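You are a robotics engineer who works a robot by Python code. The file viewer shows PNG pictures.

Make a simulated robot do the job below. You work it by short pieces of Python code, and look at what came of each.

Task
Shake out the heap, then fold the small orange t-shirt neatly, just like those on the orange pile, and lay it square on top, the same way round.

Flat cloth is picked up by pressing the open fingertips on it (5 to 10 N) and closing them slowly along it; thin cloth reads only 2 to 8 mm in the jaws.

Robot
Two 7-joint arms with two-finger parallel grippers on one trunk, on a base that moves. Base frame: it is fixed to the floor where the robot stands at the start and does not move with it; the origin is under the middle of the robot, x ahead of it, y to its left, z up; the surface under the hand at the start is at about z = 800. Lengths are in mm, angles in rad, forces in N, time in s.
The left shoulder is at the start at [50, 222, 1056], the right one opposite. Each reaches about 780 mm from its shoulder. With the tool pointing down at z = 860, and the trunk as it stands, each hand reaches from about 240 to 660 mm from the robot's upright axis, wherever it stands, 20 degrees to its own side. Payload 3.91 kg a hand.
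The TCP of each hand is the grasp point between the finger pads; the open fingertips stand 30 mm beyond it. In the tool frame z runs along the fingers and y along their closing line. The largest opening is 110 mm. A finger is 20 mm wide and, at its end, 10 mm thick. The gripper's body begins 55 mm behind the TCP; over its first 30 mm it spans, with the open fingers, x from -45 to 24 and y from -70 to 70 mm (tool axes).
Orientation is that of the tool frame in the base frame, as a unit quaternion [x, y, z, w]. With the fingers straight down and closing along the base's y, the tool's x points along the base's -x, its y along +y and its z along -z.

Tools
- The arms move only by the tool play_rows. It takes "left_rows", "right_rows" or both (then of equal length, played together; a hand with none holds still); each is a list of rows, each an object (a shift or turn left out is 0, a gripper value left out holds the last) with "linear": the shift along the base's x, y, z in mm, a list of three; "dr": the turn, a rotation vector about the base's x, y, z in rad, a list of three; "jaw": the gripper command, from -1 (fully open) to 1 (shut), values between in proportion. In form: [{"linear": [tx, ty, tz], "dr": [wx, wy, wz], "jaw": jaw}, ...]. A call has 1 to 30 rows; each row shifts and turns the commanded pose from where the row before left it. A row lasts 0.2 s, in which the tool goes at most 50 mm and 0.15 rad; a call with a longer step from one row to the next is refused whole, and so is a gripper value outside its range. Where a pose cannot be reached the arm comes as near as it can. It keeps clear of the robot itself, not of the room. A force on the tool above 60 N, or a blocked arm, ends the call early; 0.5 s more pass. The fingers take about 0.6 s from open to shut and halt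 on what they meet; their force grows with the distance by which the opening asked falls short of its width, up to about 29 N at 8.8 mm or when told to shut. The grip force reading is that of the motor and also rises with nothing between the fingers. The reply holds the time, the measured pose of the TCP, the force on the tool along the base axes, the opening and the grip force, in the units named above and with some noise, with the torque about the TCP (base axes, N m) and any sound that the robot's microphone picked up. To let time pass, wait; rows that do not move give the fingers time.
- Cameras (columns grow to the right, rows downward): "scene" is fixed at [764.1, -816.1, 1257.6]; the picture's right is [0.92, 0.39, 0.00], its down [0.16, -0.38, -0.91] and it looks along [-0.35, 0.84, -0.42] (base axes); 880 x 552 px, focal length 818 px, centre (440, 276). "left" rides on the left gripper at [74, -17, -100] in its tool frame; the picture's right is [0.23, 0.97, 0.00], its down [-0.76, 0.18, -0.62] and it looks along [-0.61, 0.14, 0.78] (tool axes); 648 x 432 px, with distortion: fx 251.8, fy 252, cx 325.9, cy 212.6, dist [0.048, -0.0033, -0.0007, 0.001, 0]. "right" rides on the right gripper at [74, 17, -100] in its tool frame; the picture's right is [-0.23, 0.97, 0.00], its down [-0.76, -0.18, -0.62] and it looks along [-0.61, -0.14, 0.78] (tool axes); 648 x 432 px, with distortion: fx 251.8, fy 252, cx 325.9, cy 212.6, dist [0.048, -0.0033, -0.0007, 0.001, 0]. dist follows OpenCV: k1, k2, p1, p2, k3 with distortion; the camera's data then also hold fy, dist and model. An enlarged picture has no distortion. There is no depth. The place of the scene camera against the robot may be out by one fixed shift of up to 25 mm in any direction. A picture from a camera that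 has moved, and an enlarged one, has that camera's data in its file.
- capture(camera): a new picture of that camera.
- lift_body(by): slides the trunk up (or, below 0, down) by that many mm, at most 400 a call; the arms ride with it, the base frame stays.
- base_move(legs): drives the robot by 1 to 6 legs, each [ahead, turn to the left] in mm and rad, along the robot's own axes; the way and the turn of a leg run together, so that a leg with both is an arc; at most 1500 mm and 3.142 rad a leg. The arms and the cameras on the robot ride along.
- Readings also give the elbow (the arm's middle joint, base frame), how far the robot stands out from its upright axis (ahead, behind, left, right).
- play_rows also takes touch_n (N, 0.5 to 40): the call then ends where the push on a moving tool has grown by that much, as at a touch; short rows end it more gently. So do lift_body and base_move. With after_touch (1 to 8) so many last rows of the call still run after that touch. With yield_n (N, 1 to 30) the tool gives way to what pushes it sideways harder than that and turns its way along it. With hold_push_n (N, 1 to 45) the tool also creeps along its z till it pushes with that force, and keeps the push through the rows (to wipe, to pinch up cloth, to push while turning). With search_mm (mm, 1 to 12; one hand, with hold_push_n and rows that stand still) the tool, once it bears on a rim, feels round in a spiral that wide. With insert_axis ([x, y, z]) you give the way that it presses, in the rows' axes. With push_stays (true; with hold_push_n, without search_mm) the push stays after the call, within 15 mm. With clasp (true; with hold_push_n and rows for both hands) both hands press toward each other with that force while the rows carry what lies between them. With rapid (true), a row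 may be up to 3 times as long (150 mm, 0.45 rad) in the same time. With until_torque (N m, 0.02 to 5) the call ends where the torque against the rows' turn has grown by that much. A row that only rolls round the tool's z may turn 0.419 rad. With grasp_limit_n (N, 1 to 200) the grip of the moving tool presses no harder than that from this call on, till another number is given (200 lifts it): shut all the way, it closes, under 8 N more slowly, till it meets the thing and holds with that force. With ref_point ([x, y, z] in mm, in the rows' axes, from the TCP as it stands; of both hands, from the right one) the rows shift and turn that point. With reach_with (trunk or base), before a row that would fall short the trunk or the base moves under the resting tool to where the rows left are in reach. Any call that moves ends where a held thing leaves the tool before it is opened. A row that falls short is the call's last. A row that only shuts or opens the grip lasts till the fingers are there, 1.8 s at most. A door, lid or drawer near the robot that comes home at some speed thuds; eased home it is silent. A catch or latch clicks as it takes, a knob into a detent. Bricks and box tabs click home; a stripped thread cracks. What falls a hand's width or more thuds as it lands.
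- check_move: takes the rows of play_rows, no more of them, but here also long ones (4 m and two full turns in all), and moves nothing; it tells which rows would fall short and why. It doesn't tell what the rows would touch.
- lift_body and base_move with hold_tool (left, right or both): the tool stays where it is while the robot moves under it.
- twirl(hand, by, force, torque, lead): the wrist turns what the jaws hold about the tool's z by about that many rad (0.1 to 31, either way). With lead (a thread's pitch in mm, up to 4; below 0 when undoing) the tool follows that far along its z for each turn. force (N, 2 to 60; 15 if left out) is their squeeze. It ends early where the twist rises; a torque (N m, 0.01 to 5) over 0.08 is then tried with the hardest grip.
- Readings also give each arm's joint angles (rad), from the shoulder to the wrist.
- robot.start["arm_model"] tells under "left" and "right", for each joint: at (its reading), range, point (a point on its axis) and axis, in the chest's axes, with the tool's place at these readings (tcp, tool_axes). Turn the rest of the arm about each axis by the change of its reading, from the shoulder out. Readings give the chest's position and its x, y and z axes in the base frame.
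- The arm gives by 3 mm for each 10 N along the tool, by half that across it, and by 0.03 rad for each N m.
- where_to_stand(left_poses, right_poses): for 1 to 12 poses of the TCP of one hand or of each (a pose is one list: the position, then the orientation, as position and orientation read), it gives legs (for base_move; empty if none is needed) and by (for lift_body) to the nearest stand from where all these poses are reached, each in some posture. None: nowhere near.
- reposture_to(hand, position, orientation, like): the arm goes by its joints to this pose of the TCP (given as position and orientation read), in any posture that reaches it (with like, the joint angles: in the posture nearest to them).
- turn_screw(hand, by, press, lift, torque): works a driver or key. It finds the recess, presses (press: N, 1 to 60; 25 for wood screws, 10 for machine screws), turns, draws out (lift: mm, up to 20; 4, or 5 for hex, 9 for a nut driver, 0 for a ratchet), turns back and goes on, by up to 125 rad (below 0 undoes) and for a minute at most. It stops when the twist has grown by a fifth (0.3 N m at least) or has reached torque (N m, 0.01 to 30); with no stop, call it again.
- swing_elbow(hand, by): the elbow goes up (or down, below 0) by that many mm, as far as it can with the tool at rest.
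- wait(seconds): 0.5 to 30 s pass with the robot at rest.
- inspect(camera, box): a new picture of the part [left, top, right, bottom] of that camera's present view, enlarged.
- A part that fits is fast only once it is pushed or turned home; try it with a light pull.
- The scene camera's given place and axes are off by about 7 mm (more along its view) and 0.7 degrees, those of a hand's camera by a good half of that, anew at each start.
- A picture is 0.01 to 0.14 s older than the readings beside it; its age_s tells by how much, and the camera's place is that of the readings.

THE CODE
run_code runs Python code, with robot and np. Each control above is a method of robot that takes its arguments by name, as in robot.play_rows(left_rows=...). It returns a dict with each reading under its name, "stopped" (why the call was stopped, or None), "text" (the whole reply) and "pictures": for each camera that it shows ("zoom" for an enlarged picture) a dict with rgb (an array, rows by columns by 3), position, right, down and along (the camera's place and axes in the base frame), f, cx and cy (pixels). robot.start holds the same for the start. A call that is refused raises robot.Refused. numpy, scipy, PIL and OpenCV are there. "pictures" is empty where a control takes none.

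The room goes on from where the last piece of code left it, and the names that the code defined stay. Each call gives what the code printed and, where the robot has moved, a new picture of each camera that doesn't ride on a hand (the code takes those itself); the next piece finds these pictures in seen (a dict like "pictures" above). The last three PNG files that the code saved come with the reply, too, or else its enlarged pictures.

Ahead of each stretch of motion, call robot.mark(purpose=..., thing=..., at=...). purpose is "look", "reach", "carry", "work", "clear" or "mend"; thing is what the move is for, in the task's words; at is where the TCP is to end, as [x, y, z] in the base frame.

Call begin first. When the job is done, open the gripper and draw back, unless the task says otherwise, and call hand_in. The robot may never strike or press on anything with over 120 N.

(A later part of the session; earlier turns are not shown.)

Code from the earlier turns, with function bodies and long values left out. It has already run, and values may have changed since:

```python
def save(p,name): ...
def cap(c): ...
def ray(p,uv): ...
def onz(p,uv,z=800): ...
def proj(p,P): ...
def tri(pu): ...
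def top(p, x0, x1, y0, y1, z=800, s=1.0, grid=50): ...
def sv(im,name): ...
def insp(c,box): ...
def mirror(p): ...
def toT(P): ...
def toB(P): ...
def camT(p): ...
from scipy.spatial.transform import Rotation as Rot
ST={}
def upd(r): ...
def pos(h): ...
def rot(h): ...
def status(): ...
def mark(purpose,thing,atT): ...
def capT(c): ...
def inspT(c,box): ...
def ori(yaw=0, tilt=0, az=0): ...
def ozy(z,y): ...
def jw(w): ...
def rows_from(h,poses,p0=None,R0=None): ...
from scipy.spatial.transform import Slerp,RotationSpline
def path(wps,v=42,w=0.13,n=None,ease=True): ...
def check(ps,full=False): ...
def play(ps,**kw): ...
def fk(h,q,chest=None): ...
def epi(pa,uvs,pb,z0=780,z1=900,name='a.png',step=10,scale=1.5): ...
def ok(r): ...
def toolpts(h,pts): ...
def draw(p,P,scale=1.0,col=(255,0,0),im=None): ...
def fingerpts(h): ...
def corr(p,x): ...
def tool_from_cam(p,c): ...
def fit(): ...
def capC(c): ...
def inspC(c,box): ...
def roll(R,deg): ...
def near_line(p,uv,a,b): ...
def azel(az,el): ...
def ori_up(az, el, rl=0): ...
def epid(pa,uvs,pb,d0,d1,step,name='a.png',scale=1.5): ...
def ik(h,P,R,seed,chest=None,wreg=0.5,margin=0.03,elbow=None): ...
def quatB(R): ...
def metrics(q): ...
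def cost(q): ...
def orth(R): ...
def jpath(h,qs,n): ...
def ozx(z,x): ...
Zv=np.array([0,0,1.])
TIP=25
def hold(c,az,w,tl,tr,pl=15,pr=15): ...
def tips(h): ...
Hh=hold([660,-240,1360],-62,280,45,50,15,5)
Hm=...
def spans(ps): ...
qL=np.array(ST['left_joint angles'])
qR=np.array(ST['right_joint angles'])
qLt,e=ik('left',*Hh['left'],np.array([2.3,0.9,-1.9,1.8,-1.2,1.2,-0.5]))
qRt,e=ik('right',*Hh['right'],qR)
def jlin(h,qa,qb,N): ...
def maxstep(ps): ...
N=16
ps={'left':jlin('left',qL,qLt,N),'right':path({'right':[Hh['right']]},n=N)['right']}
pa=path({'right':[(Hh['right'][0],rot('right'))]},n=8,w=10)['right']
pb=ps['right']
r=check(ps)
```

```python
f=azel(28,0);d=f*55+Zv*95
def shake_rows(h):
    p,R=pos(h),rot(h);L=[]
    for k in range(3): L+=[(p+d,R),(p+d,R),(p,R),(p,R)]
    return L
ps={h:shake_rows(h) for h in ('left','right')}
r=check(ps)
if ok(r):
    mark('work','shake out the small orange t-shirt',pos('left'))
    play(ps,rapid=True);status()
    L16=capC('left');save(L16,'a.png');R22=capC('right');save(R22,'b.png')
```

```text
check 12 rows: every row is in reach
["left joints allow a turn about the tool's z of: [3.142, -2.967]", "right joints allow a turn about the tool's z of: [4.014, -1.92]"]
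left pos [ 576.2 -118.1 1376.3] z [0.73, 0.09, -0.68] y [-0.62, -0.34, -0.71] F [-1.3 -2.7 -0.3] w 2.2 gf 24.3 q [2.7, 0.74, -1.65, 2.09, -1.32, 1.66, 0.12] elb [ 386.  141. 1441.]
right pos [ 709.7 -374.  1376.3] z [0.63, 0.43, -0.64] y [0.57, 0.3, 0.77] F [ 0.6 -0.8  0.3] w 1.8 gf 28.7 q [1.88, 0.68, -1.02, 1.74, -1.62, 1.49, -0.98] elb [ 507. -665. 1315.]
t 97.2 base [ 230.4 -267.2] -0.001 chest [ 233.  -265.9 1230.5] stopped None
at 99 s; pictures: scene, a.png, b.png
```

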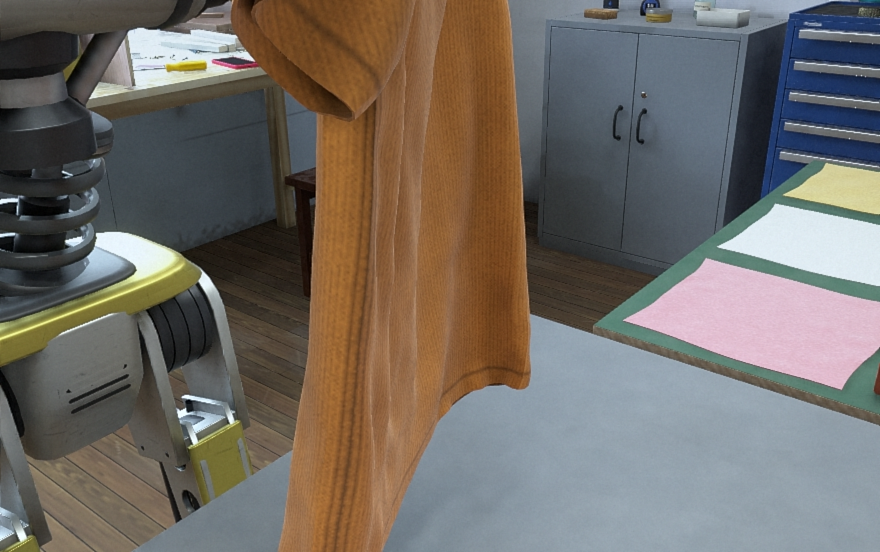

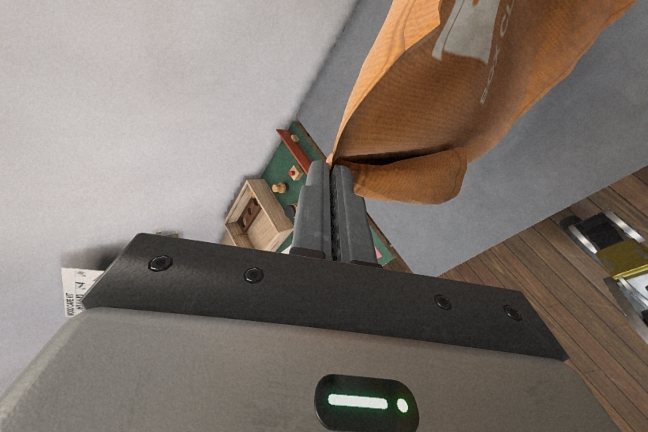

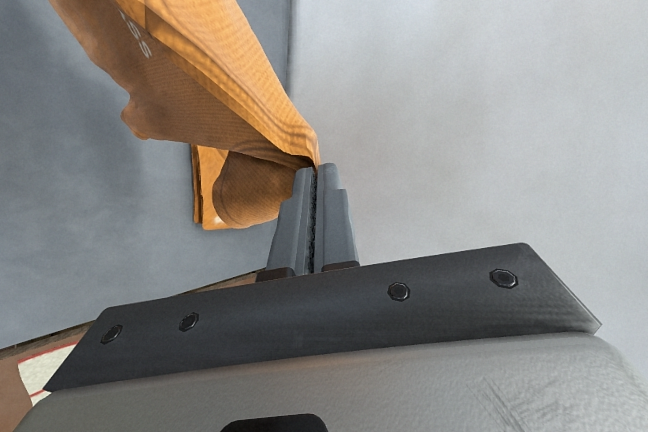

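```python
def hold2(c,w,zl,zr,az=0):
    e=azel(az,0);c=np.array(c,float);o={}
    for h,sg,z in (('left',1,zl),('right',-1,zr)):
        R=ozx(z,sg*e);o[h]=(c-sg*e*w/2-TIP*R[:,2],R)
    return o
lay=[((685,170,1250),azel(70,-45),azel(55,-24)),
     ((685,20,1100),azel(72,-45),azel(62,-32)),
     ((685,-130,950),azel(72,-42),azel(70,-38)),
     ((685,-250,830),azel(68,-42),azel(72,-38)),
     ((685,-300,805),azel(65,-45),azel(72,-40))]
for hd in (35,42):
    ch=(233,-266,1230,np.radians(hd));qs={'left':np.array(ST['left_joint angles']),'right':np.array(ST['right_joint angles'])}
    for c,zl,zr in lay:
        Hh=hold2(c,300,zl,zr);s=''
        for h in qs:
            q,e=ik(h,*Hh[h],qs[h],ch,wreg=1.0,margin=0.08);qs[h]=q;pts=fk(h,q,ch)[2]
            s+=f" | {h} e={e:.0f} q={np.round(q,1).tolist()} elb={pts[3].round().tolist()} wr={pts[5].round().tolist()}"
        print(hd,c,s)
```

```text
35 (685, 170, 1250)  | left e=0 q=[2.4, 0.5, -2.0, 1.8, -1.7, 1.6, 0.5] elb=[227.0, 160.0, 1420.0] wr=[483.0, 27.0, 1402.0] | right e=0 q=[1.7, 0.1, -1.4, 0.9, -2.2, 0.8, -1.2] elb=[652.0, -262.0, 1270.0] wr=[722.0, 9.0, 1338.0]
35 (685, 20, 1100)  | left e=0 q=[2.2, 0.1, -2.0, 2.0, -1.7, 1.6, 1.1] elb=[353.0, 91.0, 1388.0] wr=[488.0, -125.0, 1252.0] | right e=0 q=[1.5, 0.7, -1.5, 1.6, -2.2, 0.7, -1.2] elb=[699.0, -425.0, 1204.0] wr=[749.0, -141.0, 1214.0]
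35 (685, -130, 950)  | left e=21 q=[1.5, -0.3, -1.9, 1.7, -2.0, 1.9, 1.4] elb=[436.0, 11.0, 1200.0] wr=[482.0, -257.0, 1104.0] | right e=0 q=[1.2, 1.1, -1.6, 1.7, -1.8, 0.3, -1.8] elb=[669.0, -540.0, 1176.0] wr=[777.0, -289.0, 1082.0]
35 (685, -250, 830)  | left e=71 q=[0.8, -0.3, -1.9, 1.5, -2.8, 1.9, 1.1] elb=[368.0, -37.0, 1031.0] wr=[449.0, -312.0, 1000.0] | right e=0 q=[0.4, 1.1, -0.9, 1.4, -1.1, 0.4, -2.9] elb=[605.0, -593.0, 1099.0] wr=[783.0, -411.0, 962.0]
35 (685, -300, 805)  | left e=96 q=[0.7, -0.3, -1.9, 1.5, -2.8, 1.8, 1.1] elb=[359.0, -43.0, 1021.0] wr=[440.0, -319.0, 993.0] | right e=0 q=[-0.0, 0.8, -0.1, 1.4, -1.5, 0.8, -2.9] elb=[542.0, -588.0, 1028.0] wr=[784.0, -456.0, 943.0]
42 (685, 170, 1250)  | left e=0 q=[2.3, 0.4, -1.9, 1.7, -1.6, 1.6, 0.4] elb=[217.0, 137.0, 1424.0] wr=[483.0, 27.0, 1402.0] | right e=0 q=[1.7, 0.3, -1.3, 1.1, -2.3, 0.9, -1.1] elb=[685.0, -267.0, 1262.0] wr=[722.0, 9.0, 1338.0]
42 (685, 20, 1100)  | left e=0 q=[2.2, -0.1, -2.0, 1.9, -1.7, 1.6, 1.0] elb=[330.0, 75.0, 1388.0] wr=[488.0, -125.0, 1252.0] | right e=0 q=[1.4, 0.9, -1.4, 1.7, -2.2, 0.7, -1.2] elb=[715.0, -427.0, 1205.0] wr=[749.0, -141.0, 1214.0]
42 (685, -130, 950)  | left e=36 q=[1.4, -0.3, -1.9, 1.7, -2.2, 1.9, 1.2] elb=[398.0, 31.0, 1176.0] wr=[474.0, -239.0, 1107.0] | right e=0 q=[1.2, 1.3, -1.7, 1.8, -1.9, 0.3, -1.6] elb=[680.0, -537.0, 1193.0] wr=[777.0, -289.0, 1082.0]
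42 (685, -250, 830)  | left e=89 q=[0.8, -0.3, -1.9, 1.5, -2.8, 1.9, 1.0] elb=[340.0, -21.0, 1032.0] wr=[439.0, -292.0, 1008.0] | right e=0 q=[1.3, 1.3, -2.2, 1.5, -2.4, -0.3, -1.2] elb=[672.0, -550.0, 1190.0] wr=[783.0, -411.0, 962.0]
42 (685, -300, 805)  | left e=112 q=[0.7, -0.3, -1.9, 1.5, -2.8, 1.7, 1.0] elb=[330.0, -30.0, 1020.0] wr=[432.0, -299.0, 997.0] | right e=0 q=[1.2, 1.3, -2.2, 1.4, -2.4, -0.4, -1.2] elb=[667.0, -557.0, 1187.0] wr=[784.0, -457.0, 943.0]
at 99 s; pictures: none, as the robot has not moved
```

```python
def sim(seq,qs=None,show=True):
    qs=qs or {'left':np.array(ST['left_joint angles']),'right':np.array(ST['right_joint angles'])}
    for ch,Hh in seq:
        s=''
        for h in Hh:
            q,e=ik(h,Hh[h][0],Hh[h][1],qs[h],ch,wreg=1.0,margin=0.08);qs[h]=q;pts=fk(h,q,ch)[2]
            s+=f" | {h[0]} e={e:.0f} q={np.round(q,1).tolist()} elb={pts[3].round().astype(int).tolist()} wr={pts[5].round().astype(int).tolist()}"
        if show: print(round(np.degrees(ch[3])),ch[2],s)
    return qs
def CH(hd,z=1230,x=233,y=-266): return (x,y,z,np.radians(hd))
A0=hold2((685,175,1250),300,azel(70,-55),azel(55,-22))
A1=hold2((685,-55,1020),300,azel(70,-55),azel(55,-30))
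A2=hold2((685,-170,905),300,azel(65,-55),azel(58,-35))
A3=hold2((685,-300,805),300,azel(60,-55),azel(60,-38))
sim([(CH(35),A0),(CH(35),A1),(CH(20),A1),(CH(3),A1),(CH(3),A2),(CH(3),A3)]);
```

```text
35 1230  | l e=0 q=[2.4, 0.5, -1.9, 1.7, -1.5, 1.6, 0.4] elb=[225, 166, 1414] wr=[493, 59, 1426] | r e=0 q=[1.7, 0.1, -1.4, 0.9, -2.2, 0.7, -1.2] elb=[652, -261, 1266] wr=[721, 12, 1331]
35 1230  | l e=0 q=[2.0, -0.1, -2.0, 1.9, -1.7, 1.5, 1.3] elb=[398, 61, 1340] wr=[493, -171, 1196] | r e=0 q=[1.2, 0.9, -1.4, 1.8, -2.6, 0.6, -1.0] elb=[683, -491, 1160] wr=[728, -207, 1128]
20 1230  | l e=0 q=[2.0, 0.1, -2.1, 2.1, -1.6, 1.6, 1.5] elb=[453, 69, 1351] wr=[493, -171, 1196] | r e=0 q=[1.3, 0.5, -1.5, 1.5, -2.5, 0.6, -1.1] elb=[645, -482, 1159] wr=[728, -207, 1128]
3 1230  | l e=0 q=[2.1, 0.4, -2.2, 2.4, -1.6, 1.6, 1.7] elb=[518, 66, 1359] wr=[493, -171, 1196] | r e=0 q=[1.3, 0.0, -1.6, 1.1, -2.1, 0.4, -1.5] elb=[584, -455, 1163] wr=[728, -207, 1128]
3 1230  | l e=0 q=[1.7, -0.1, -2.2, 2.0, -1.7, 1.5, 2.0] elb=[567, -71, 1259] wr=[483, -282, 1081] | r e=0 q=[1.1, 0.3, -1.6, 1.1, -1.7, 0.4, -2.1] elb=[564, -531, 1110] wr=[742, -319, 1028]
3 1230  | l e=0 q=[1.0, -0.3, -2.0, 1.3, -2.2, 1.8, 1.7] elb=[512, -140, 1085] wr=[473, -407, 981] | r e=3 q=[0.7, 0.4, -1.0, 0.9, -1.6, 0.6, -2.9] elb=[501, -563, 1029] wr=[748, -444, 940]
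at 99 s; pictures: none, as the robot has not moved
```

```python
A0=hold2((685,170,1285),296,azel(70,-55),azel(55,-22))
mark('carry','small orange t-shirt (to lay it flat)',A0['left'][0])
upd(robot.base_move(legs=[[0,0.61]]));status()
ps=path({h:[A0[h]] for h in A0},n=12)
print(spans(ps));r=check(ps)
if ok(r):
    play(ps);upd(robot.wait(seconds=1.5));status()
    Sf=capC('scene');L16=capC('left');save(L16,'a.png');R22=capC('right');save(R22,'b.png')
```

```text
left pos [ 435.1   47.7 1377. ] z [0.55, 0.48, -0.68] y [-0.33, -0.63, -0.71] F [ 1.9 -1.8 -0.2] w 2.2 gf 24.4 q [2.7, 0.74, -1.65, 2.09, -1.32, 1.66, 0.12] elb [ 133.  157. 1441.]
right pos [ 689.1  -89.3 1375.9] z [0.29, 0.71, -0.64] y [0.3, 0.57, 0.77] F [ 0.7 -0.6  0.4] w 1.8 gf 28.4 q [1.88, 0.68, -1.02, 1.74, -1.63, 1.48, -0.98] elb [ 683. -443. 1314.]
t 101.5 base [ 231.8 -267. ] 0.588 chest [ 232.9 -266.  1230.5] stopped None
[279, 278, 278, 278, 279, 280, 282, 284, 287, 290, 294, 296]
check 12 rows: every row is in reach
["left joints allow a turn about the tool's z of: [3.316, -2.618]", "right joints allow a turn about the tool's z of: [4.712, -1.745]"]
left pos [ 532.3  156.5 1305.5] z [0.2, 0.54, -0.82] y [0.0, -0.84, -0.55] F [ 0.3 -1.9 -0.6] w 2.2 gf 24.3 q [2.42, 0.53, -1.92, 1.65, -1.47, 1.68, 0.31] elb [ 228.  159. 1425.]
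right pos [ 819.4  150.6 1294.6] z [0.53, 0.76, -0.37] y [-0.0, 0.44, 0.9] F [-0.6 -0.6 -0.3] w 1.8 gf 29.1 q [1.72, 0.06, -1.3, 0.82, -2.19, 0.8, -1.28] elb [ 641. -259. 1280.]
t 106.8 base [ 231.8 -267. ] 0.59 chest [ 232.9 -266.  1230.4] stopped None
at 107 s; pictures: scene, a.png, b.png
```

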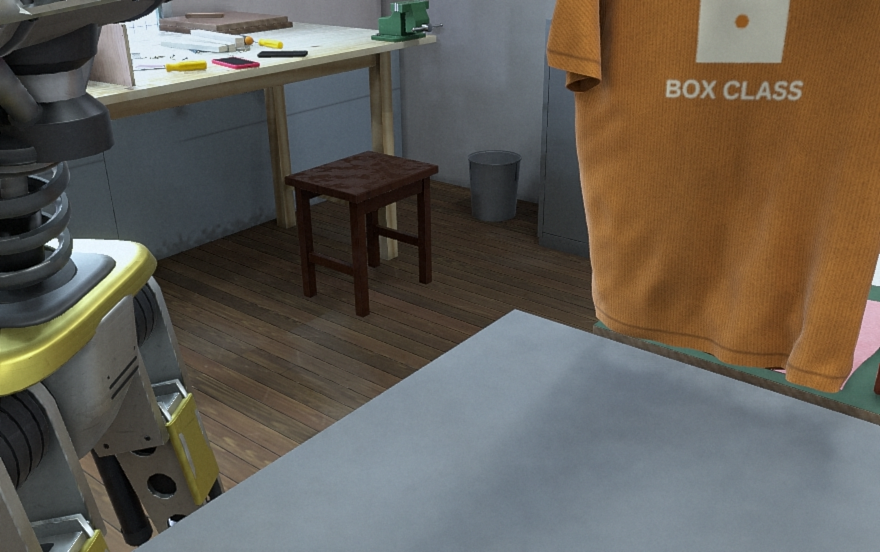

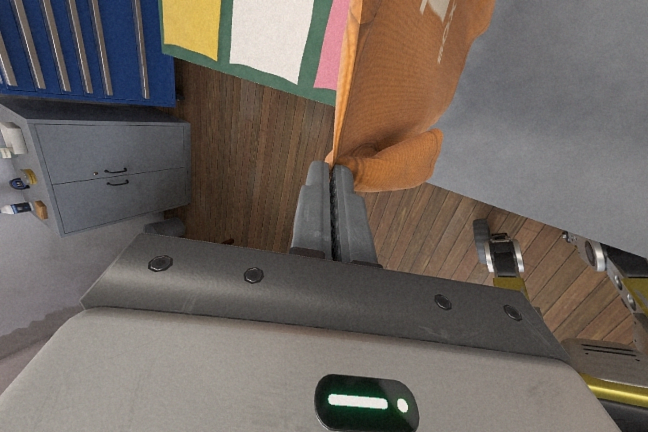

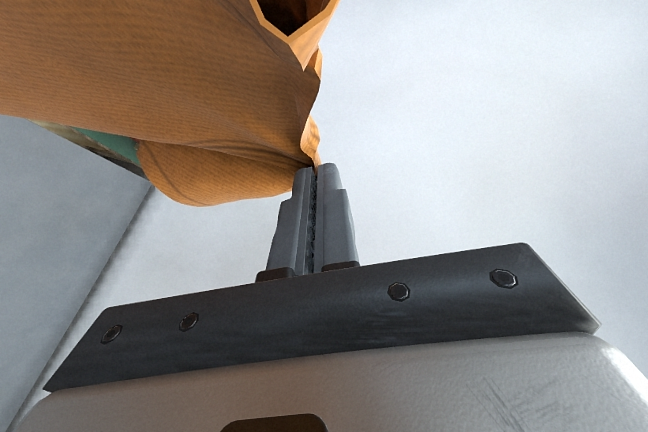

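```python
def ony(p,uv,y):
    d=ray(p,uv);o=np.array(p['position'],float);return o+d*((y-o[1])/d[:,1])[:,None]
print(ony(Sf,[(597,318),(845,392),(720,358),(577,95),(741,21),(666,98),(802,101),(697,62),(781,62)],172))
S9=inspC('scene',[520,200,880,430]);save(S9,'a.png')
print(tips('left'),tips('right'))
print(onz(Sf,[(515.5,309),(879,424),(133,551)],790))
```

```text
[[ 571.5  172.   831.3]
 [ 831.2  172.   837.1]
 [ 712.4  172.   830.8]
 [ 527.2  172.  1074.5]
 [ 683.6  172.  1159.8]
 [ 623.1  172.  1084.3]
 [ 746.   172.  1098.3]
 [ 648.9  172.  1120.8]
 [ 723.1  172.  1128.8]]
[ 537.4  170.  1285. ] [ 832.7  169.6 1285.2]
[[ 443.8  203.   790. ]
 [ 860.5  215.6  790. ]
 [ 440.4 -335.1  790. ]]
at 107 s; pictures: a.png
```

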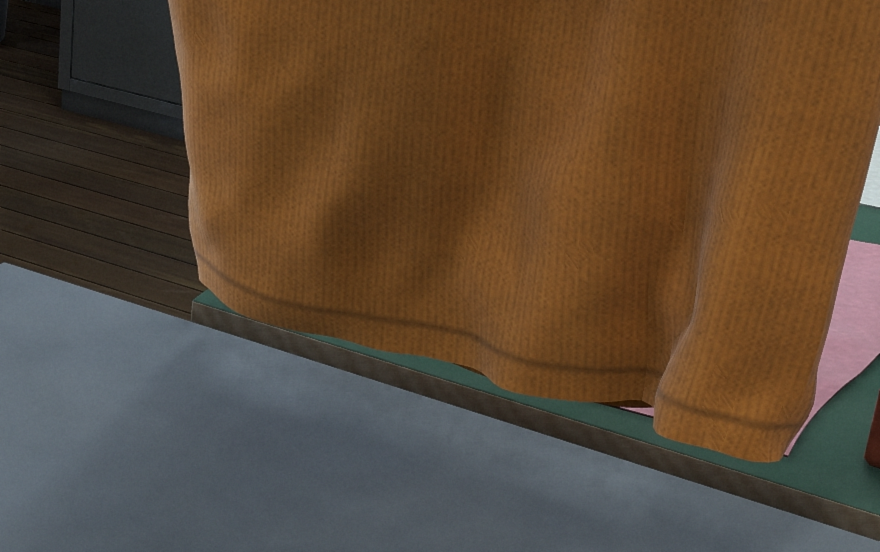

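```python
W1=hold2((685,152,1238),296,azel(70,-55),azel(55,-22))
W2=hold2((685,95,1185),296,azel(70,-55),azel(55,-24))
A1=hold2((685,-65,1020),296,azel(70,-55),azel(55,-30))
ps=path({h:[W1[h],W2[h],A1[h]] for h in A1},v=30)
print(spans(ps));r=check(ps)
if ok(r):
    mark('carry','small orange t-shirt (lay it flat, face down)',A3['left'][0])
    play(ps);status()
    Sf=capC('scene');L16=capC('left');save(L16,'a.png')
```

```text
[296, 296, 296, 296, 296, 296, 296, 296, 296, 296, 296, 296, 296]
check 13 rows: every row is in reach
["left joints allow a turn about the tool's z of: [4.189, -1.745]", "right joints allow a turn about the tool's z of: [5.411, -2.618]"]
left pos [ 531.7  -78.5 1039.9] z [0.19, 0.54, -0.82] y [-0.0, -0.84, -0.55] F [ 1.6 -1.5 -0.7] w 2.2 gf 24.2 q [2.03, -0.14, -2.01, 1.92, -1.6, 1.49, 1.33] elb [ 405.   45. 1352.]
right pos [ 821.1  -82.3 1033.1] z [0.49, 0.71, -0.5] y [0.0, 0.57, 0.82] F [ 1.2 -1.2  0.9] w 1.8 gf 29.0 q [1.2, 0.89, -1.42, 1.77, -2.59, 0.63, -0.98] elb [ 677. -501. 1159.]
t 110.1 base [ 231.8 -267. ] 0.59 chest [ 232.8 -266.  1230.3] stopped None
at 111 s; pictures: scene, a.png
```

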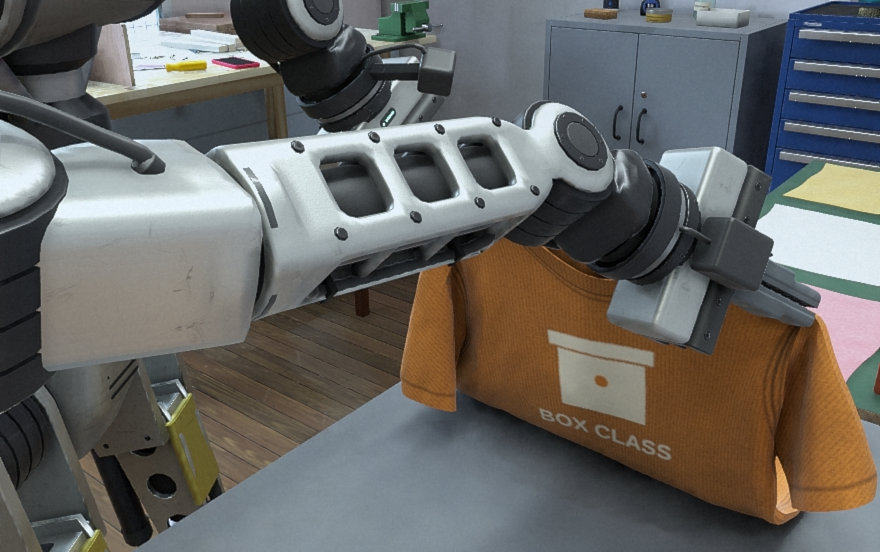

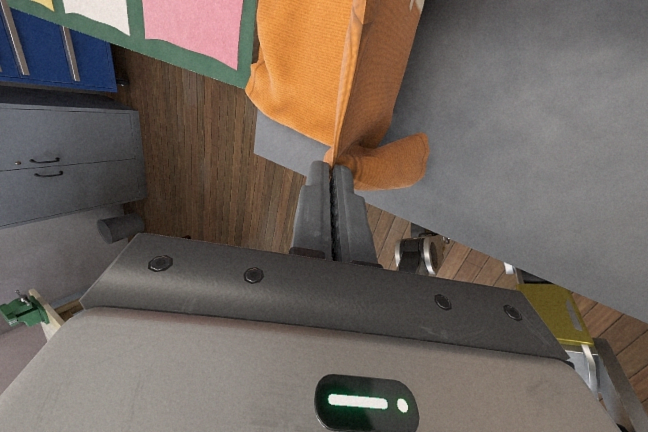

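```python
r=upd(robot.base_move(legs=[[0,-0.57]],hold_tool='both'));status()
print([l for l in r['text'].split('\n') if not l.startswith(('time','left_','right_','trunk travel','robot x','stands','chest'))])
Sf=capC('scene');L16=capC('left');save(L16,'a.png')
print(tips('left'),tips('right'))
A2=hold2((685,-200,900),300,azel(65,-55),azel(58,-35))
A3=hold2((685,-310,815),296,azel(60,-55),azel(60,-38))
ps=path({h:[A2[h],A3[h]] for h in A1},v=25);r=check(ps)
```

```text
left pos [ 527.8  -71.7 1040. ] z [0.18, 0.54, -0.82] y [0.02, -0.83, -0.55] F [ 0.4 -1.4  0. ] w 2.2 gf 24.3 q [2.12, 0.34, -2.22, 2.36, -1.53, 1.52, 1.76] elb [ 520.   53. 1371.]
right pos [ 816.4  -69.3 1032.8] z [0.48, 0.72, -0.5] y [-0.01, 0.57, 0.82] F [-0.4 -1.5  1.5] w 1.8 gf 28.9 q [1.4, -0.0, -1.67, 1.06, -2.0, 0.38, -1.53] elb [ 583. -453. 1178.]
t 116.5 base [ 232.6 -266. ] 0.044 chest [ 232.9 -266.  1231.2] stopped None
[]
[ 532.3  -58.1 1019.5] [ 828.4  -51.2 1020.3]
check 15 rows: every row is in reach
at 117 s; pictures: scene, a.png
```

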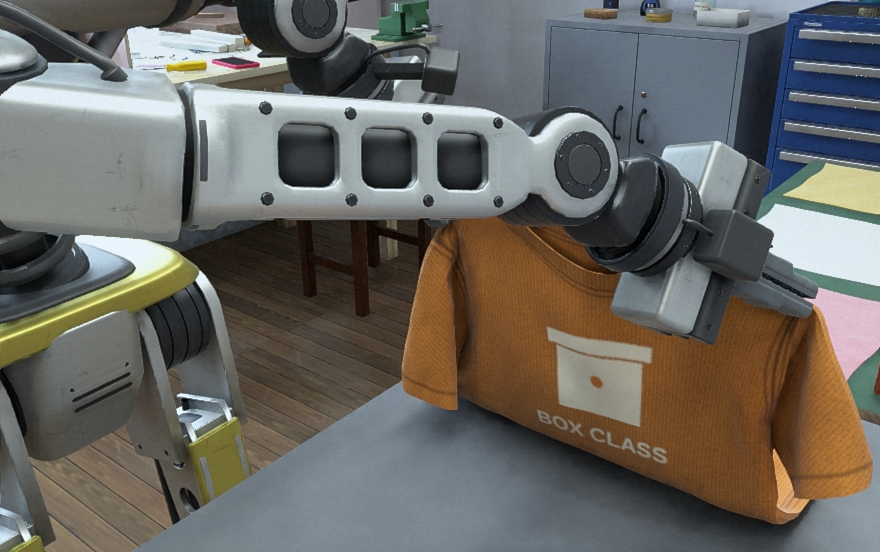

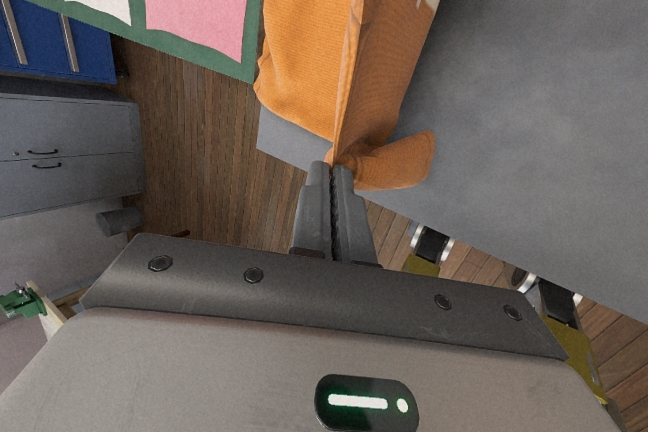

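```python
A2=hold2((685,-190,905),304,azel(65,-52),azel(58,-33))
ps=path({h:[A2[h]] for h in A1},v=25);r=check(ps)
if ok(r):
    play(ps);status()
    Sf=capC('scene');L16=capC('left');save(L16,'a.png');R22=capC('right');save(R22,'b.png')
```

```text
check 9 rows: every row is in reach
["left joints allow a turn about the tool's z of: [4.887, -1.047]", "right joints allow a turn about the tool's z of: [6.283, -0.698]"]
left pos [ 525.9 -204.   924.7] z [0.26, 0.56, -0.79] y [-0.0, -0.82, -0.58] F [-0.5  0.1 -1.9] w 2.2 gf 24.0 q [1.69, -0.19, -2.21, 1.91, -1.65, 1.57, 1.96] elb [ 565. -102. 1254.]
right pos [ 825.3 -208.   918.7] z [0.45, 0.71, -0.54] y [0.0, 0.6, 0.8] F [ 0.2 -0.3 -0.3] w 1.8 gf 28.7 q [1.22, 0.31, -1.72, 1.14, -1.47, 0.21, -2.24] elb [ 566. -547. 1129.]
t 119.5 base [ 232.6 -266. ] 0.044 chest [ 232.9 -266.  1230.7] stopped None
at 120 s; pictures: scene, a.png, b.png
```

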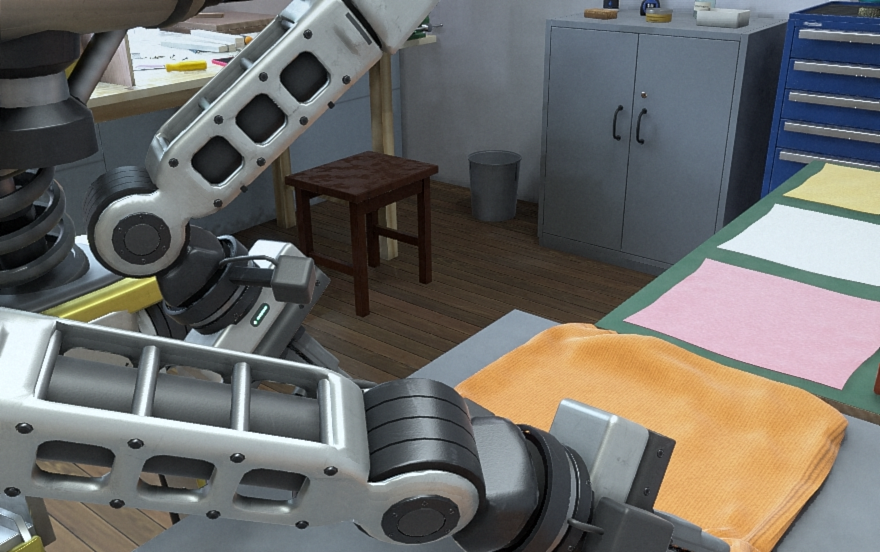

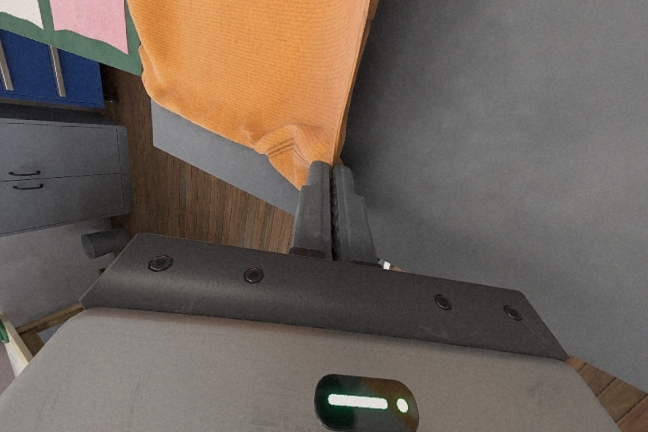

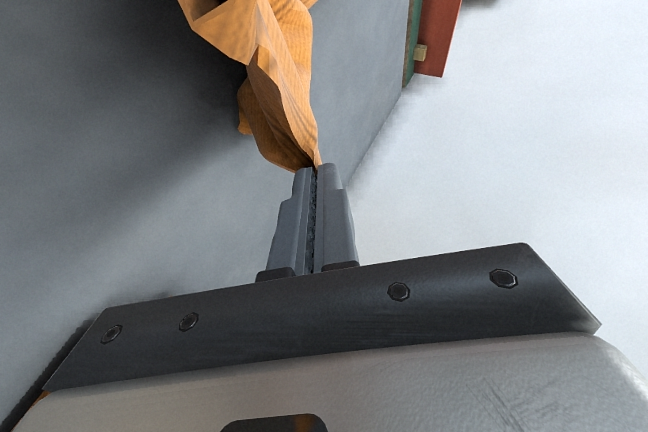

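```python
A25=hold2((685,-262,835),304,azel(62,-54),azel(60,-40))
A3=hold2((685,-312,812),300,azel(60,-55),azel(60,-44))
ps=path({h:[A25[h],A3[h]] for h in A1},v=18);r=check(ps)
if ok(r):
    play(ps);status()
    Sf=capC('scene');L16=capC('left');save(L16,'a.png');R22=capC('right');save(R22,'b.png')
```

```text
check 10 rows: every row is in reach
["left joints allow a turn about the tool's z of: [4.712, -1.396]", "right joints allow a turn about the tool's z of: [6.283, -0.175]"]
left pos [ 528.2 -324.3  833.1] z [0.29, 0.5, -0.82] y [0.0, -0.85, -0.52] F [-0.8  0.4  1.4] w 2.2 gf 24.6 q [1.15, -0.39, -2.09, 1.3, -2.04, 1.74, 1.76] elb [ 519. -162. 1112.]
right pos [ 826.  -326.9  830.1] z [0.36, 0.62, -0.7] y [-0.0, 0.75, 0.66] F [-0.4  0.9  2.2] w 1.8 gf 29.2 q [1.02, 0.42, -1.5, 0.95, -1.24, 0.5, -2.88] elb [ 535. -581. 1085.]
t 122.2 base [ 232.6 -266. ] 0.044 chest [ 232.6 -265.8 1231. ] stopped None
at 122 s; pictures: scene, a.png, b.png
```

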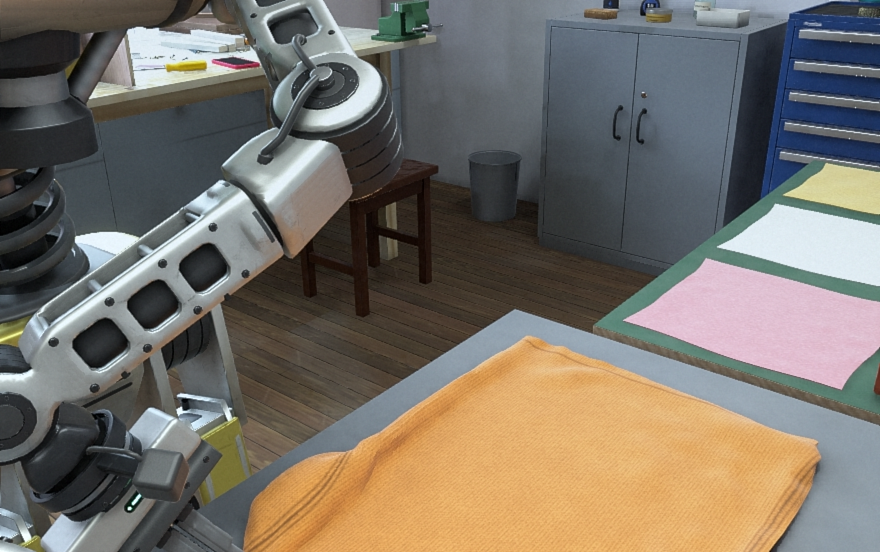

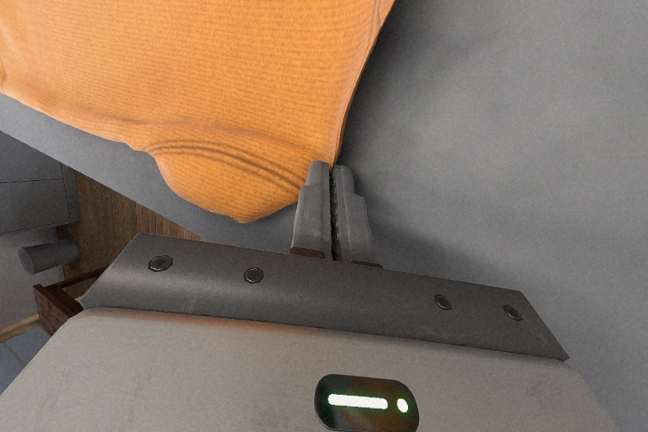

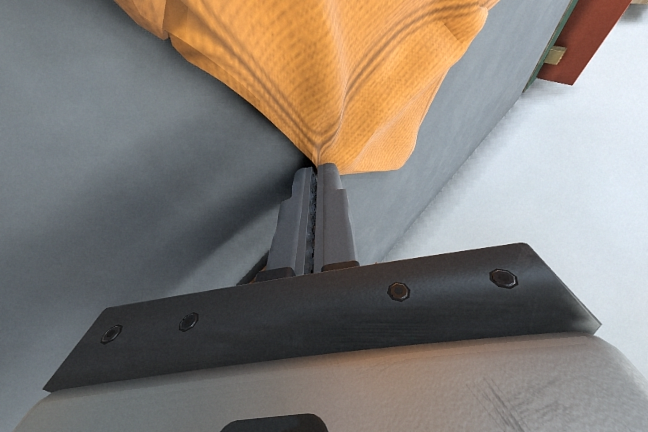

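```python
a=inspC('left',[100,80,360,253]);save(a,'a.png')
b=inspC('right',[270,0,540,180]);save(b,'b.png')
sv(top(Sf,380,960,-350,250,z=793,s=1.5),'c.png')
```

```text
at 122 s; pictures: a.png, b.png, c.png
```

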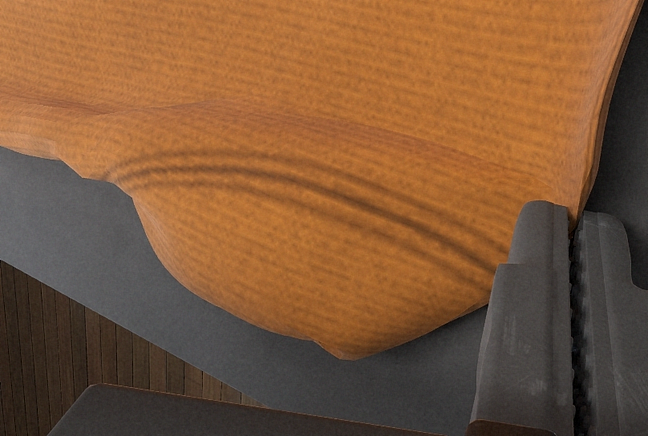

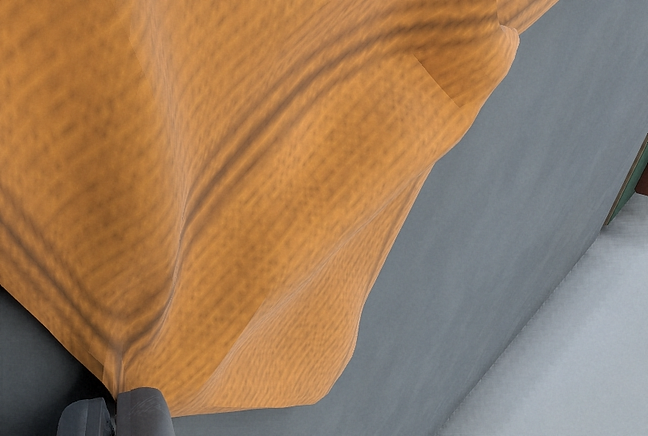

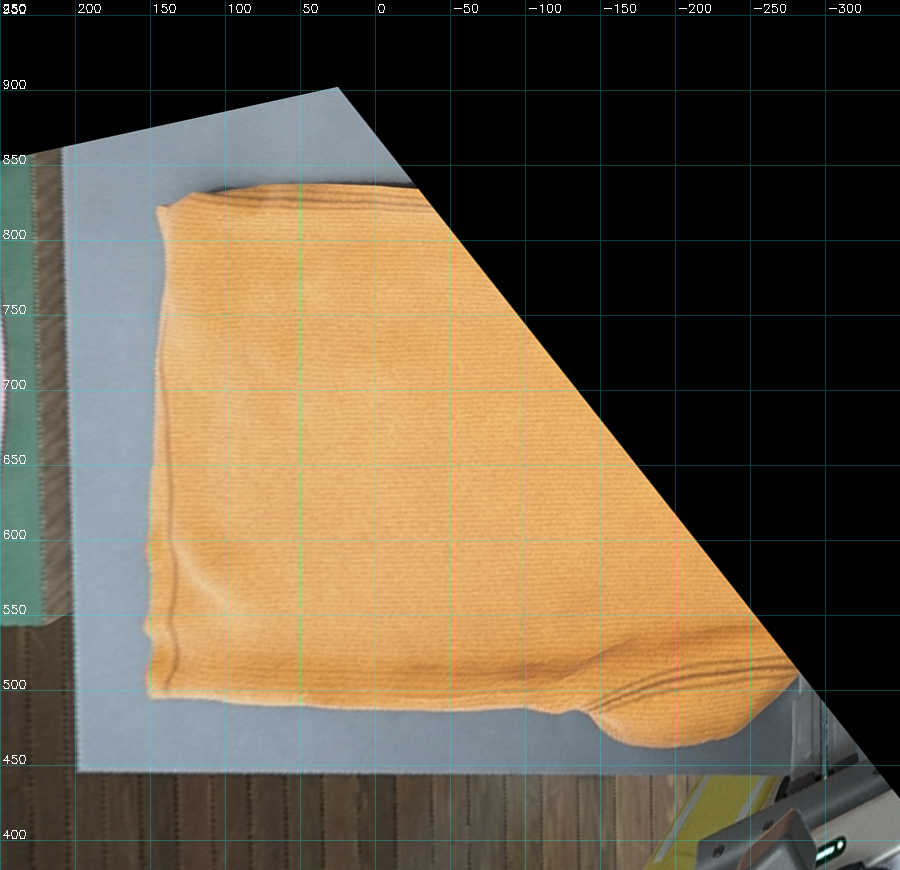

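```python
Rl=rot('left')
def tp(h,t,R=None,j=None):
    R=rot(h) if R is None else R
    return (np.array(t,float)-TIP*R[:,2],R,j)
ps=path({'left':[tp('left',(560,-295,875)),tp('left',(615,-280,885)),tp('left',(665,-285,842))]},v=22)
r=check(ps)
if ok(r):
    mark('work','near sleeve of the small orange t-shirt (unroll it)',ps['left'][-1][0])
    play(ps);status()
    Sf=capC('scene');L16=capC('left');save(L16,'a.png')
```

```text
check 10 rows: every row is in reach
["left joints allow a turn about the tool's z of: [4.363, -1.92]"]
left pos [ 657.2 -297.5  861.8] z [0.29, 0.49, -0.82] y [-0.0, -0.86, -0.52] F [-0.2  0.3 -0.5] w 2.2 gf 24.5 q [1.28, -0.31, -2.02, 1.06, -2.03, 1.62, 1.4] elb [ 542. -139. 1143.]
right pos [ 826.1 -327.2  830.1] z [0.36, 0.62, -0.7] y [-0.0, 0.75, 0.66] F [-0.3  0.7  1.8] w 1.8 gf 29.1 q [1.02, 0.42, -1.5, 0.95, -1.24, 0.5, -2.87] elb [ 535. -581. 1085.]
t 124.9 base [ 232.6 -266. ] 0.044 chest [ 232.7 -265.9 1231. ] stopped None
at 125 s; pictures: scene, a.png
```

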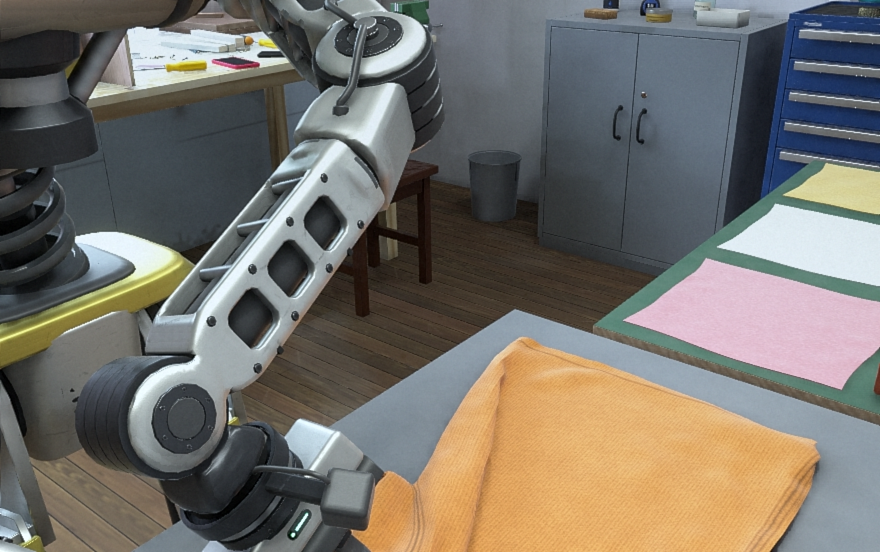

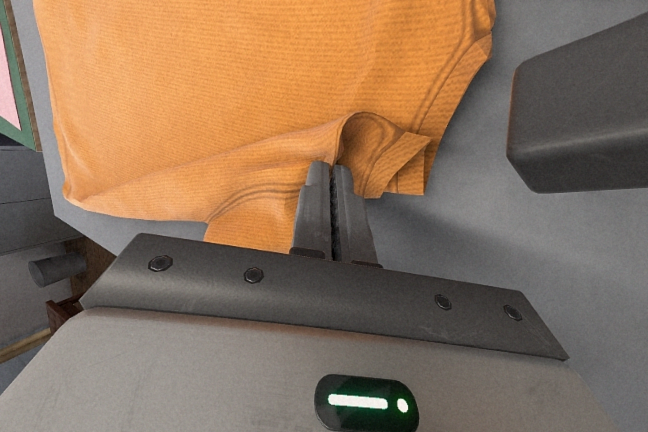

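```python
a=inspC('scene',[300,420,500,552]);save(a,'b.png')
ps=path({'left':[tp('left',(630,-295,826)),tp('left',(580,-307,815)),tp('left',(530,-312,808))]},v=18)
r=check(ps)
if ok(r):
    mark('work','near sleeve of the small orange t-shirt (lay it out flat)',ps['left'][-1][0])
    play(ps);status()
    Sf=capC('scene');L16=capC('left');save(L16,'a.png')
```

```text
check 9 rows: every row is in reach
["left joints allow a turn about the tool's z of: [4.712, -1.396]"]
left off by 7.8 0.029
left pos [ 529.2 -324.7  832.9] z [0.31, 0.5, -0.81] y [0.01, -0.85, -0.52] F [11.2 -2.7 11.6] w 2.2 gf 24.3 q [1.14, -0.4, -2.1, 1.3, -2.07, 1.75, 1.78] elb [ 518. -163. 1110.]
right pos [ 826.1 -327.2  830.1] z [0.36, 0.62, -0.7] y [-0.0, 0.75, 0.66] F [-0.9  0.4  3.3] w 1.8 gf 28.8 q [1.02, 0.42, -1.5, 0.95, -1.24, 0.5, -2.87] elb [ 535. -581. 1085.]
t 127.2 base [ 232.8 -266. ] 0.044 chest [ 233.  -266.  1231.1] stopped None
at 127 s; pictures: scene, b.png, a.png
```

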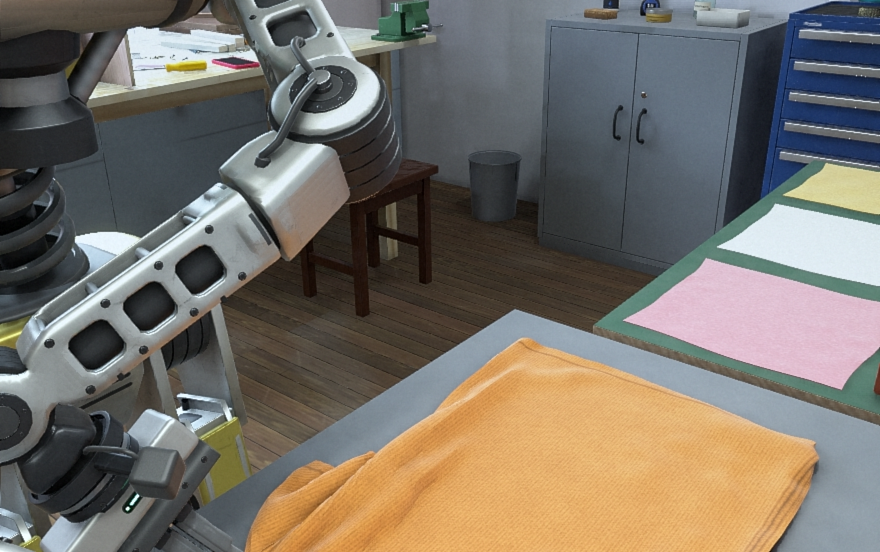

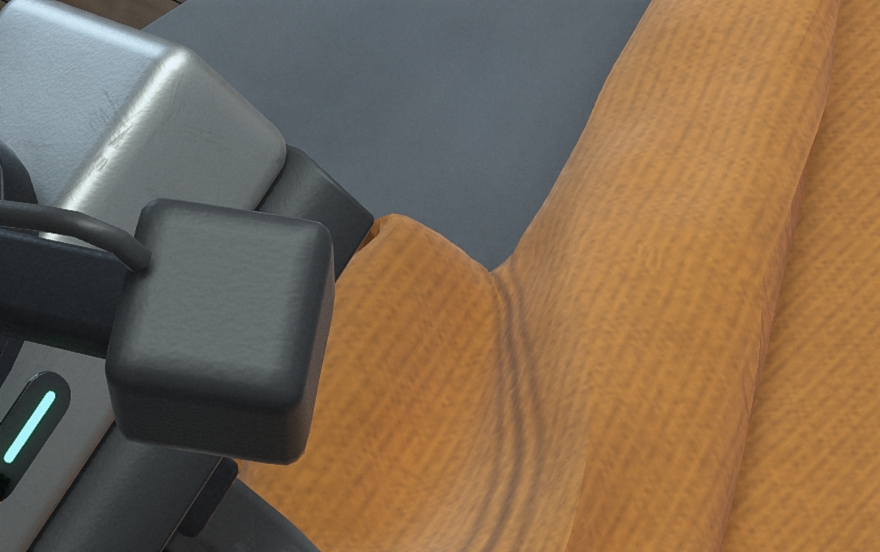

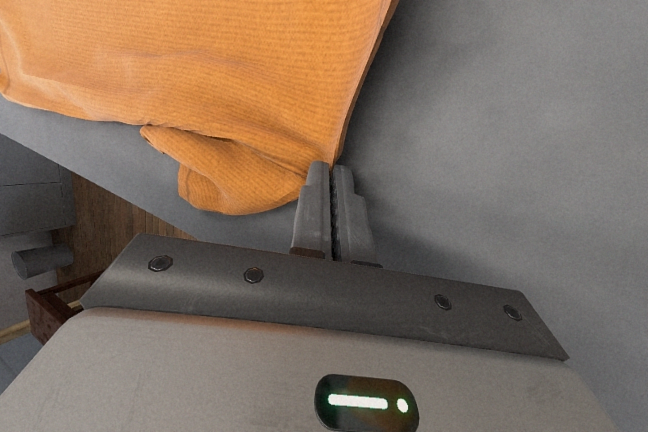

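```python
print(toolpts('left',[(sx*10,sy*11,30) for sx in (1,-1) for sy in (1,-1)]))
print(toolpts('right',[(sx*10,sy*11,30) for sx in (1,-1) for sy in (1,-1)]))
mark('mend','near sleeve of the small orange t-shirt',pos('left')+[0,0,6])
play({'left':[(pos('left')+[3,0,6],Rl)]*3});status()
a=inspC('left',[100,80,360,253]);save(a,'a.png')
b=inspC('scene',[220,390,480,552]);save(b,'b.png')
```

```text
[[ 548.3 -320.7  805.7]
 [ 548.  -301.9  817.1]
 [ 529.3 -317.7  800.2]
 [ 529.  -298.9  811.6]]
[[ 827.5 -298.   813.7]
 [ 827.6 -314.5  799.2]
 [ 846.2 -302.8  819.2]
 [ 846.3 -319.2  804.6]]
["left joints allow a turn about the tool's z of: [4.712, -1.396]"]
left off by 7.8 0.032
left pos [ 525.6 -324.5  834.8] z [0.26, 0.49, -0.83] y [-0.02, -0.86, -0.51] F [-1.  -1.1 -0.3] w 2.2 gf 24.3 q [1.15, -0.38, -2.07, 1.31, -2.03, 1.74, 1.74] elb [ 521. -159. 1111.]
right pos [ 825.9 -327.2  830.1] z [0.36, 0.62, -0.7] y [-0.0, 0.75, 0.66] F [-0.5  0.6  2. ] w 1.8 gf 29.1 q [1.02, 0.42, -1.5, 0.95, -1.24, 0.5, -2.87] elb [ 535. -581. 1085.]
t 128.1 base [ 232.6 -266. ] 0.044 chest [ 232.6 -266.  1230.9] stopped None
at 128 s; pictures: scene, a.png, b.png
```

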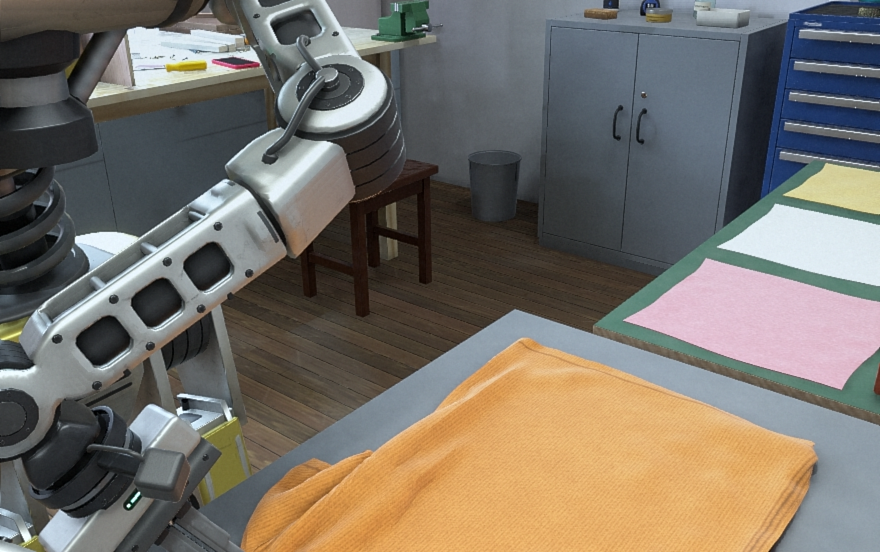

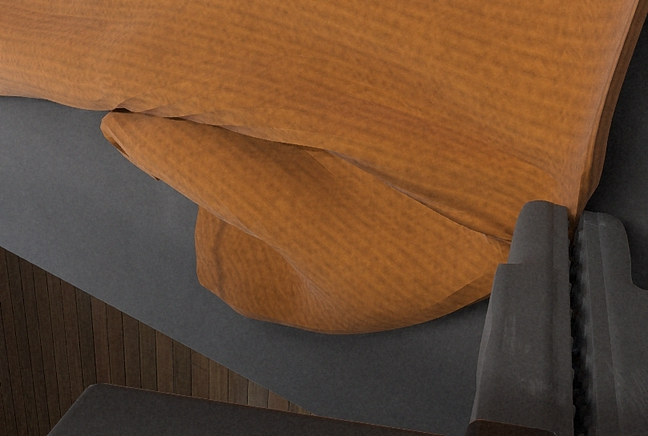

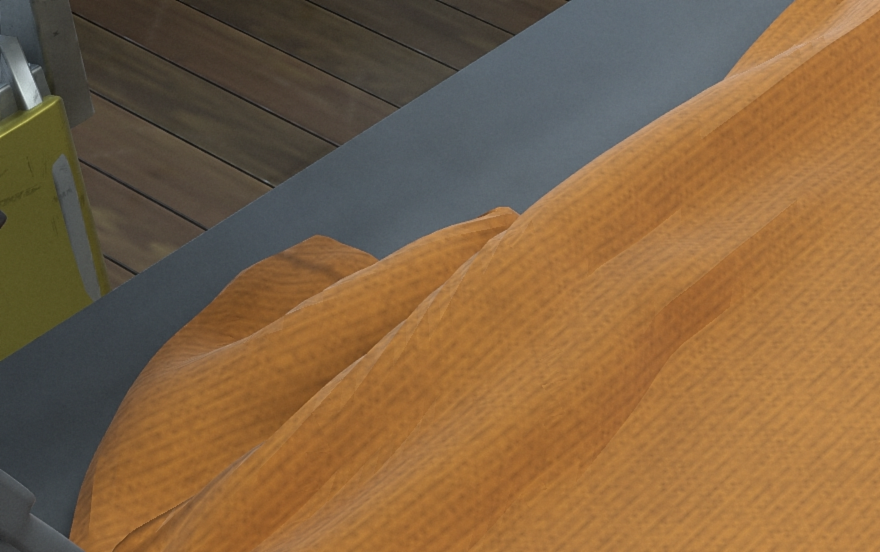

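```python
TZ=800.
Rl=rot('left');pl=pos('left');Rr=rot('right');pr=pos('right')
RLh=ori_up(90,-75)
Rlm=Slerp([0,1],Rot.from_matrix([Rl,RLh]))
ps1=path({'left':[(pl+[-2,-12,16],Rl,jw(22)),(pl+[5,-5,80],Rlm(.1).as_matrix(),jw(30)),([620,-130,1040],Rlm(.5).as_matrix(),jw(45)),([745,50,1110],RLh,jw(50))]})
n=len(ps1['left']);print(n)
rr=path({'right':[tp('right',(808,-298,872)),tp('right',(758,-285,885)),tp('right',(705,-288,842))]},n=n-5)['right']
ps1['right']=[(pr,Rr,None)]*5+rr
ps1['left']=[(pl+[0,0,6],Rl,jw(20))]+ps1['left'];ps1['right']=[(pr,Rr,None)]+ps1['right']
r=check(ps1);print(maxstep(ps1))
if ok(r):
    mark('work','far sleeve of the small orange t-shirt (unroll it)',rr[-1][0])
    play(ps1);status()
    Sf=capC('scene');L16=capC('left');save(L16,'a.png');R22=capC('right');save(R22,'b.png')
```

```text
16
check 17 rows: every row is in reach
{'left': (47, np.float64(0.125)), 'right': (22, np.float64(0.0))}
["left joints allow a turn about the tool's z of: [5.061, -0.873]", "right joints allow a turn about the tool's z of: [5.76, -2.094]"]
left pos [ 745.4   50.3 1109.8] z [0.0, 0.26, -0.97] y [1.0, -0.0, 0.0] F [-1.  -1.  -0.6] w 50.0 gf 0.0 q [1.9, 0.7, -1.89, 1.38, -1.52, 1.67, 2.15] elb [ 495.  145. 1302.]
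right pos [ 696.3 -303.4  858.7] z [0.35, 0.63, -0.7] y [-0.0, 0.74, 0.67] F [ 0.2 -0.8  1.8] w 1.8 gf 29.2 q [1.07, 0.7, -1.72, 1.69, -2.24, 0.37, -1.7] elb [ 508. -654. 1112.]
t 132.1 base [ 232.6 -266. ] 0.044 chest [ 232.8 -266.  1230.9] stopped None
at 132 s; pictures: scene, a.png, b.png
```

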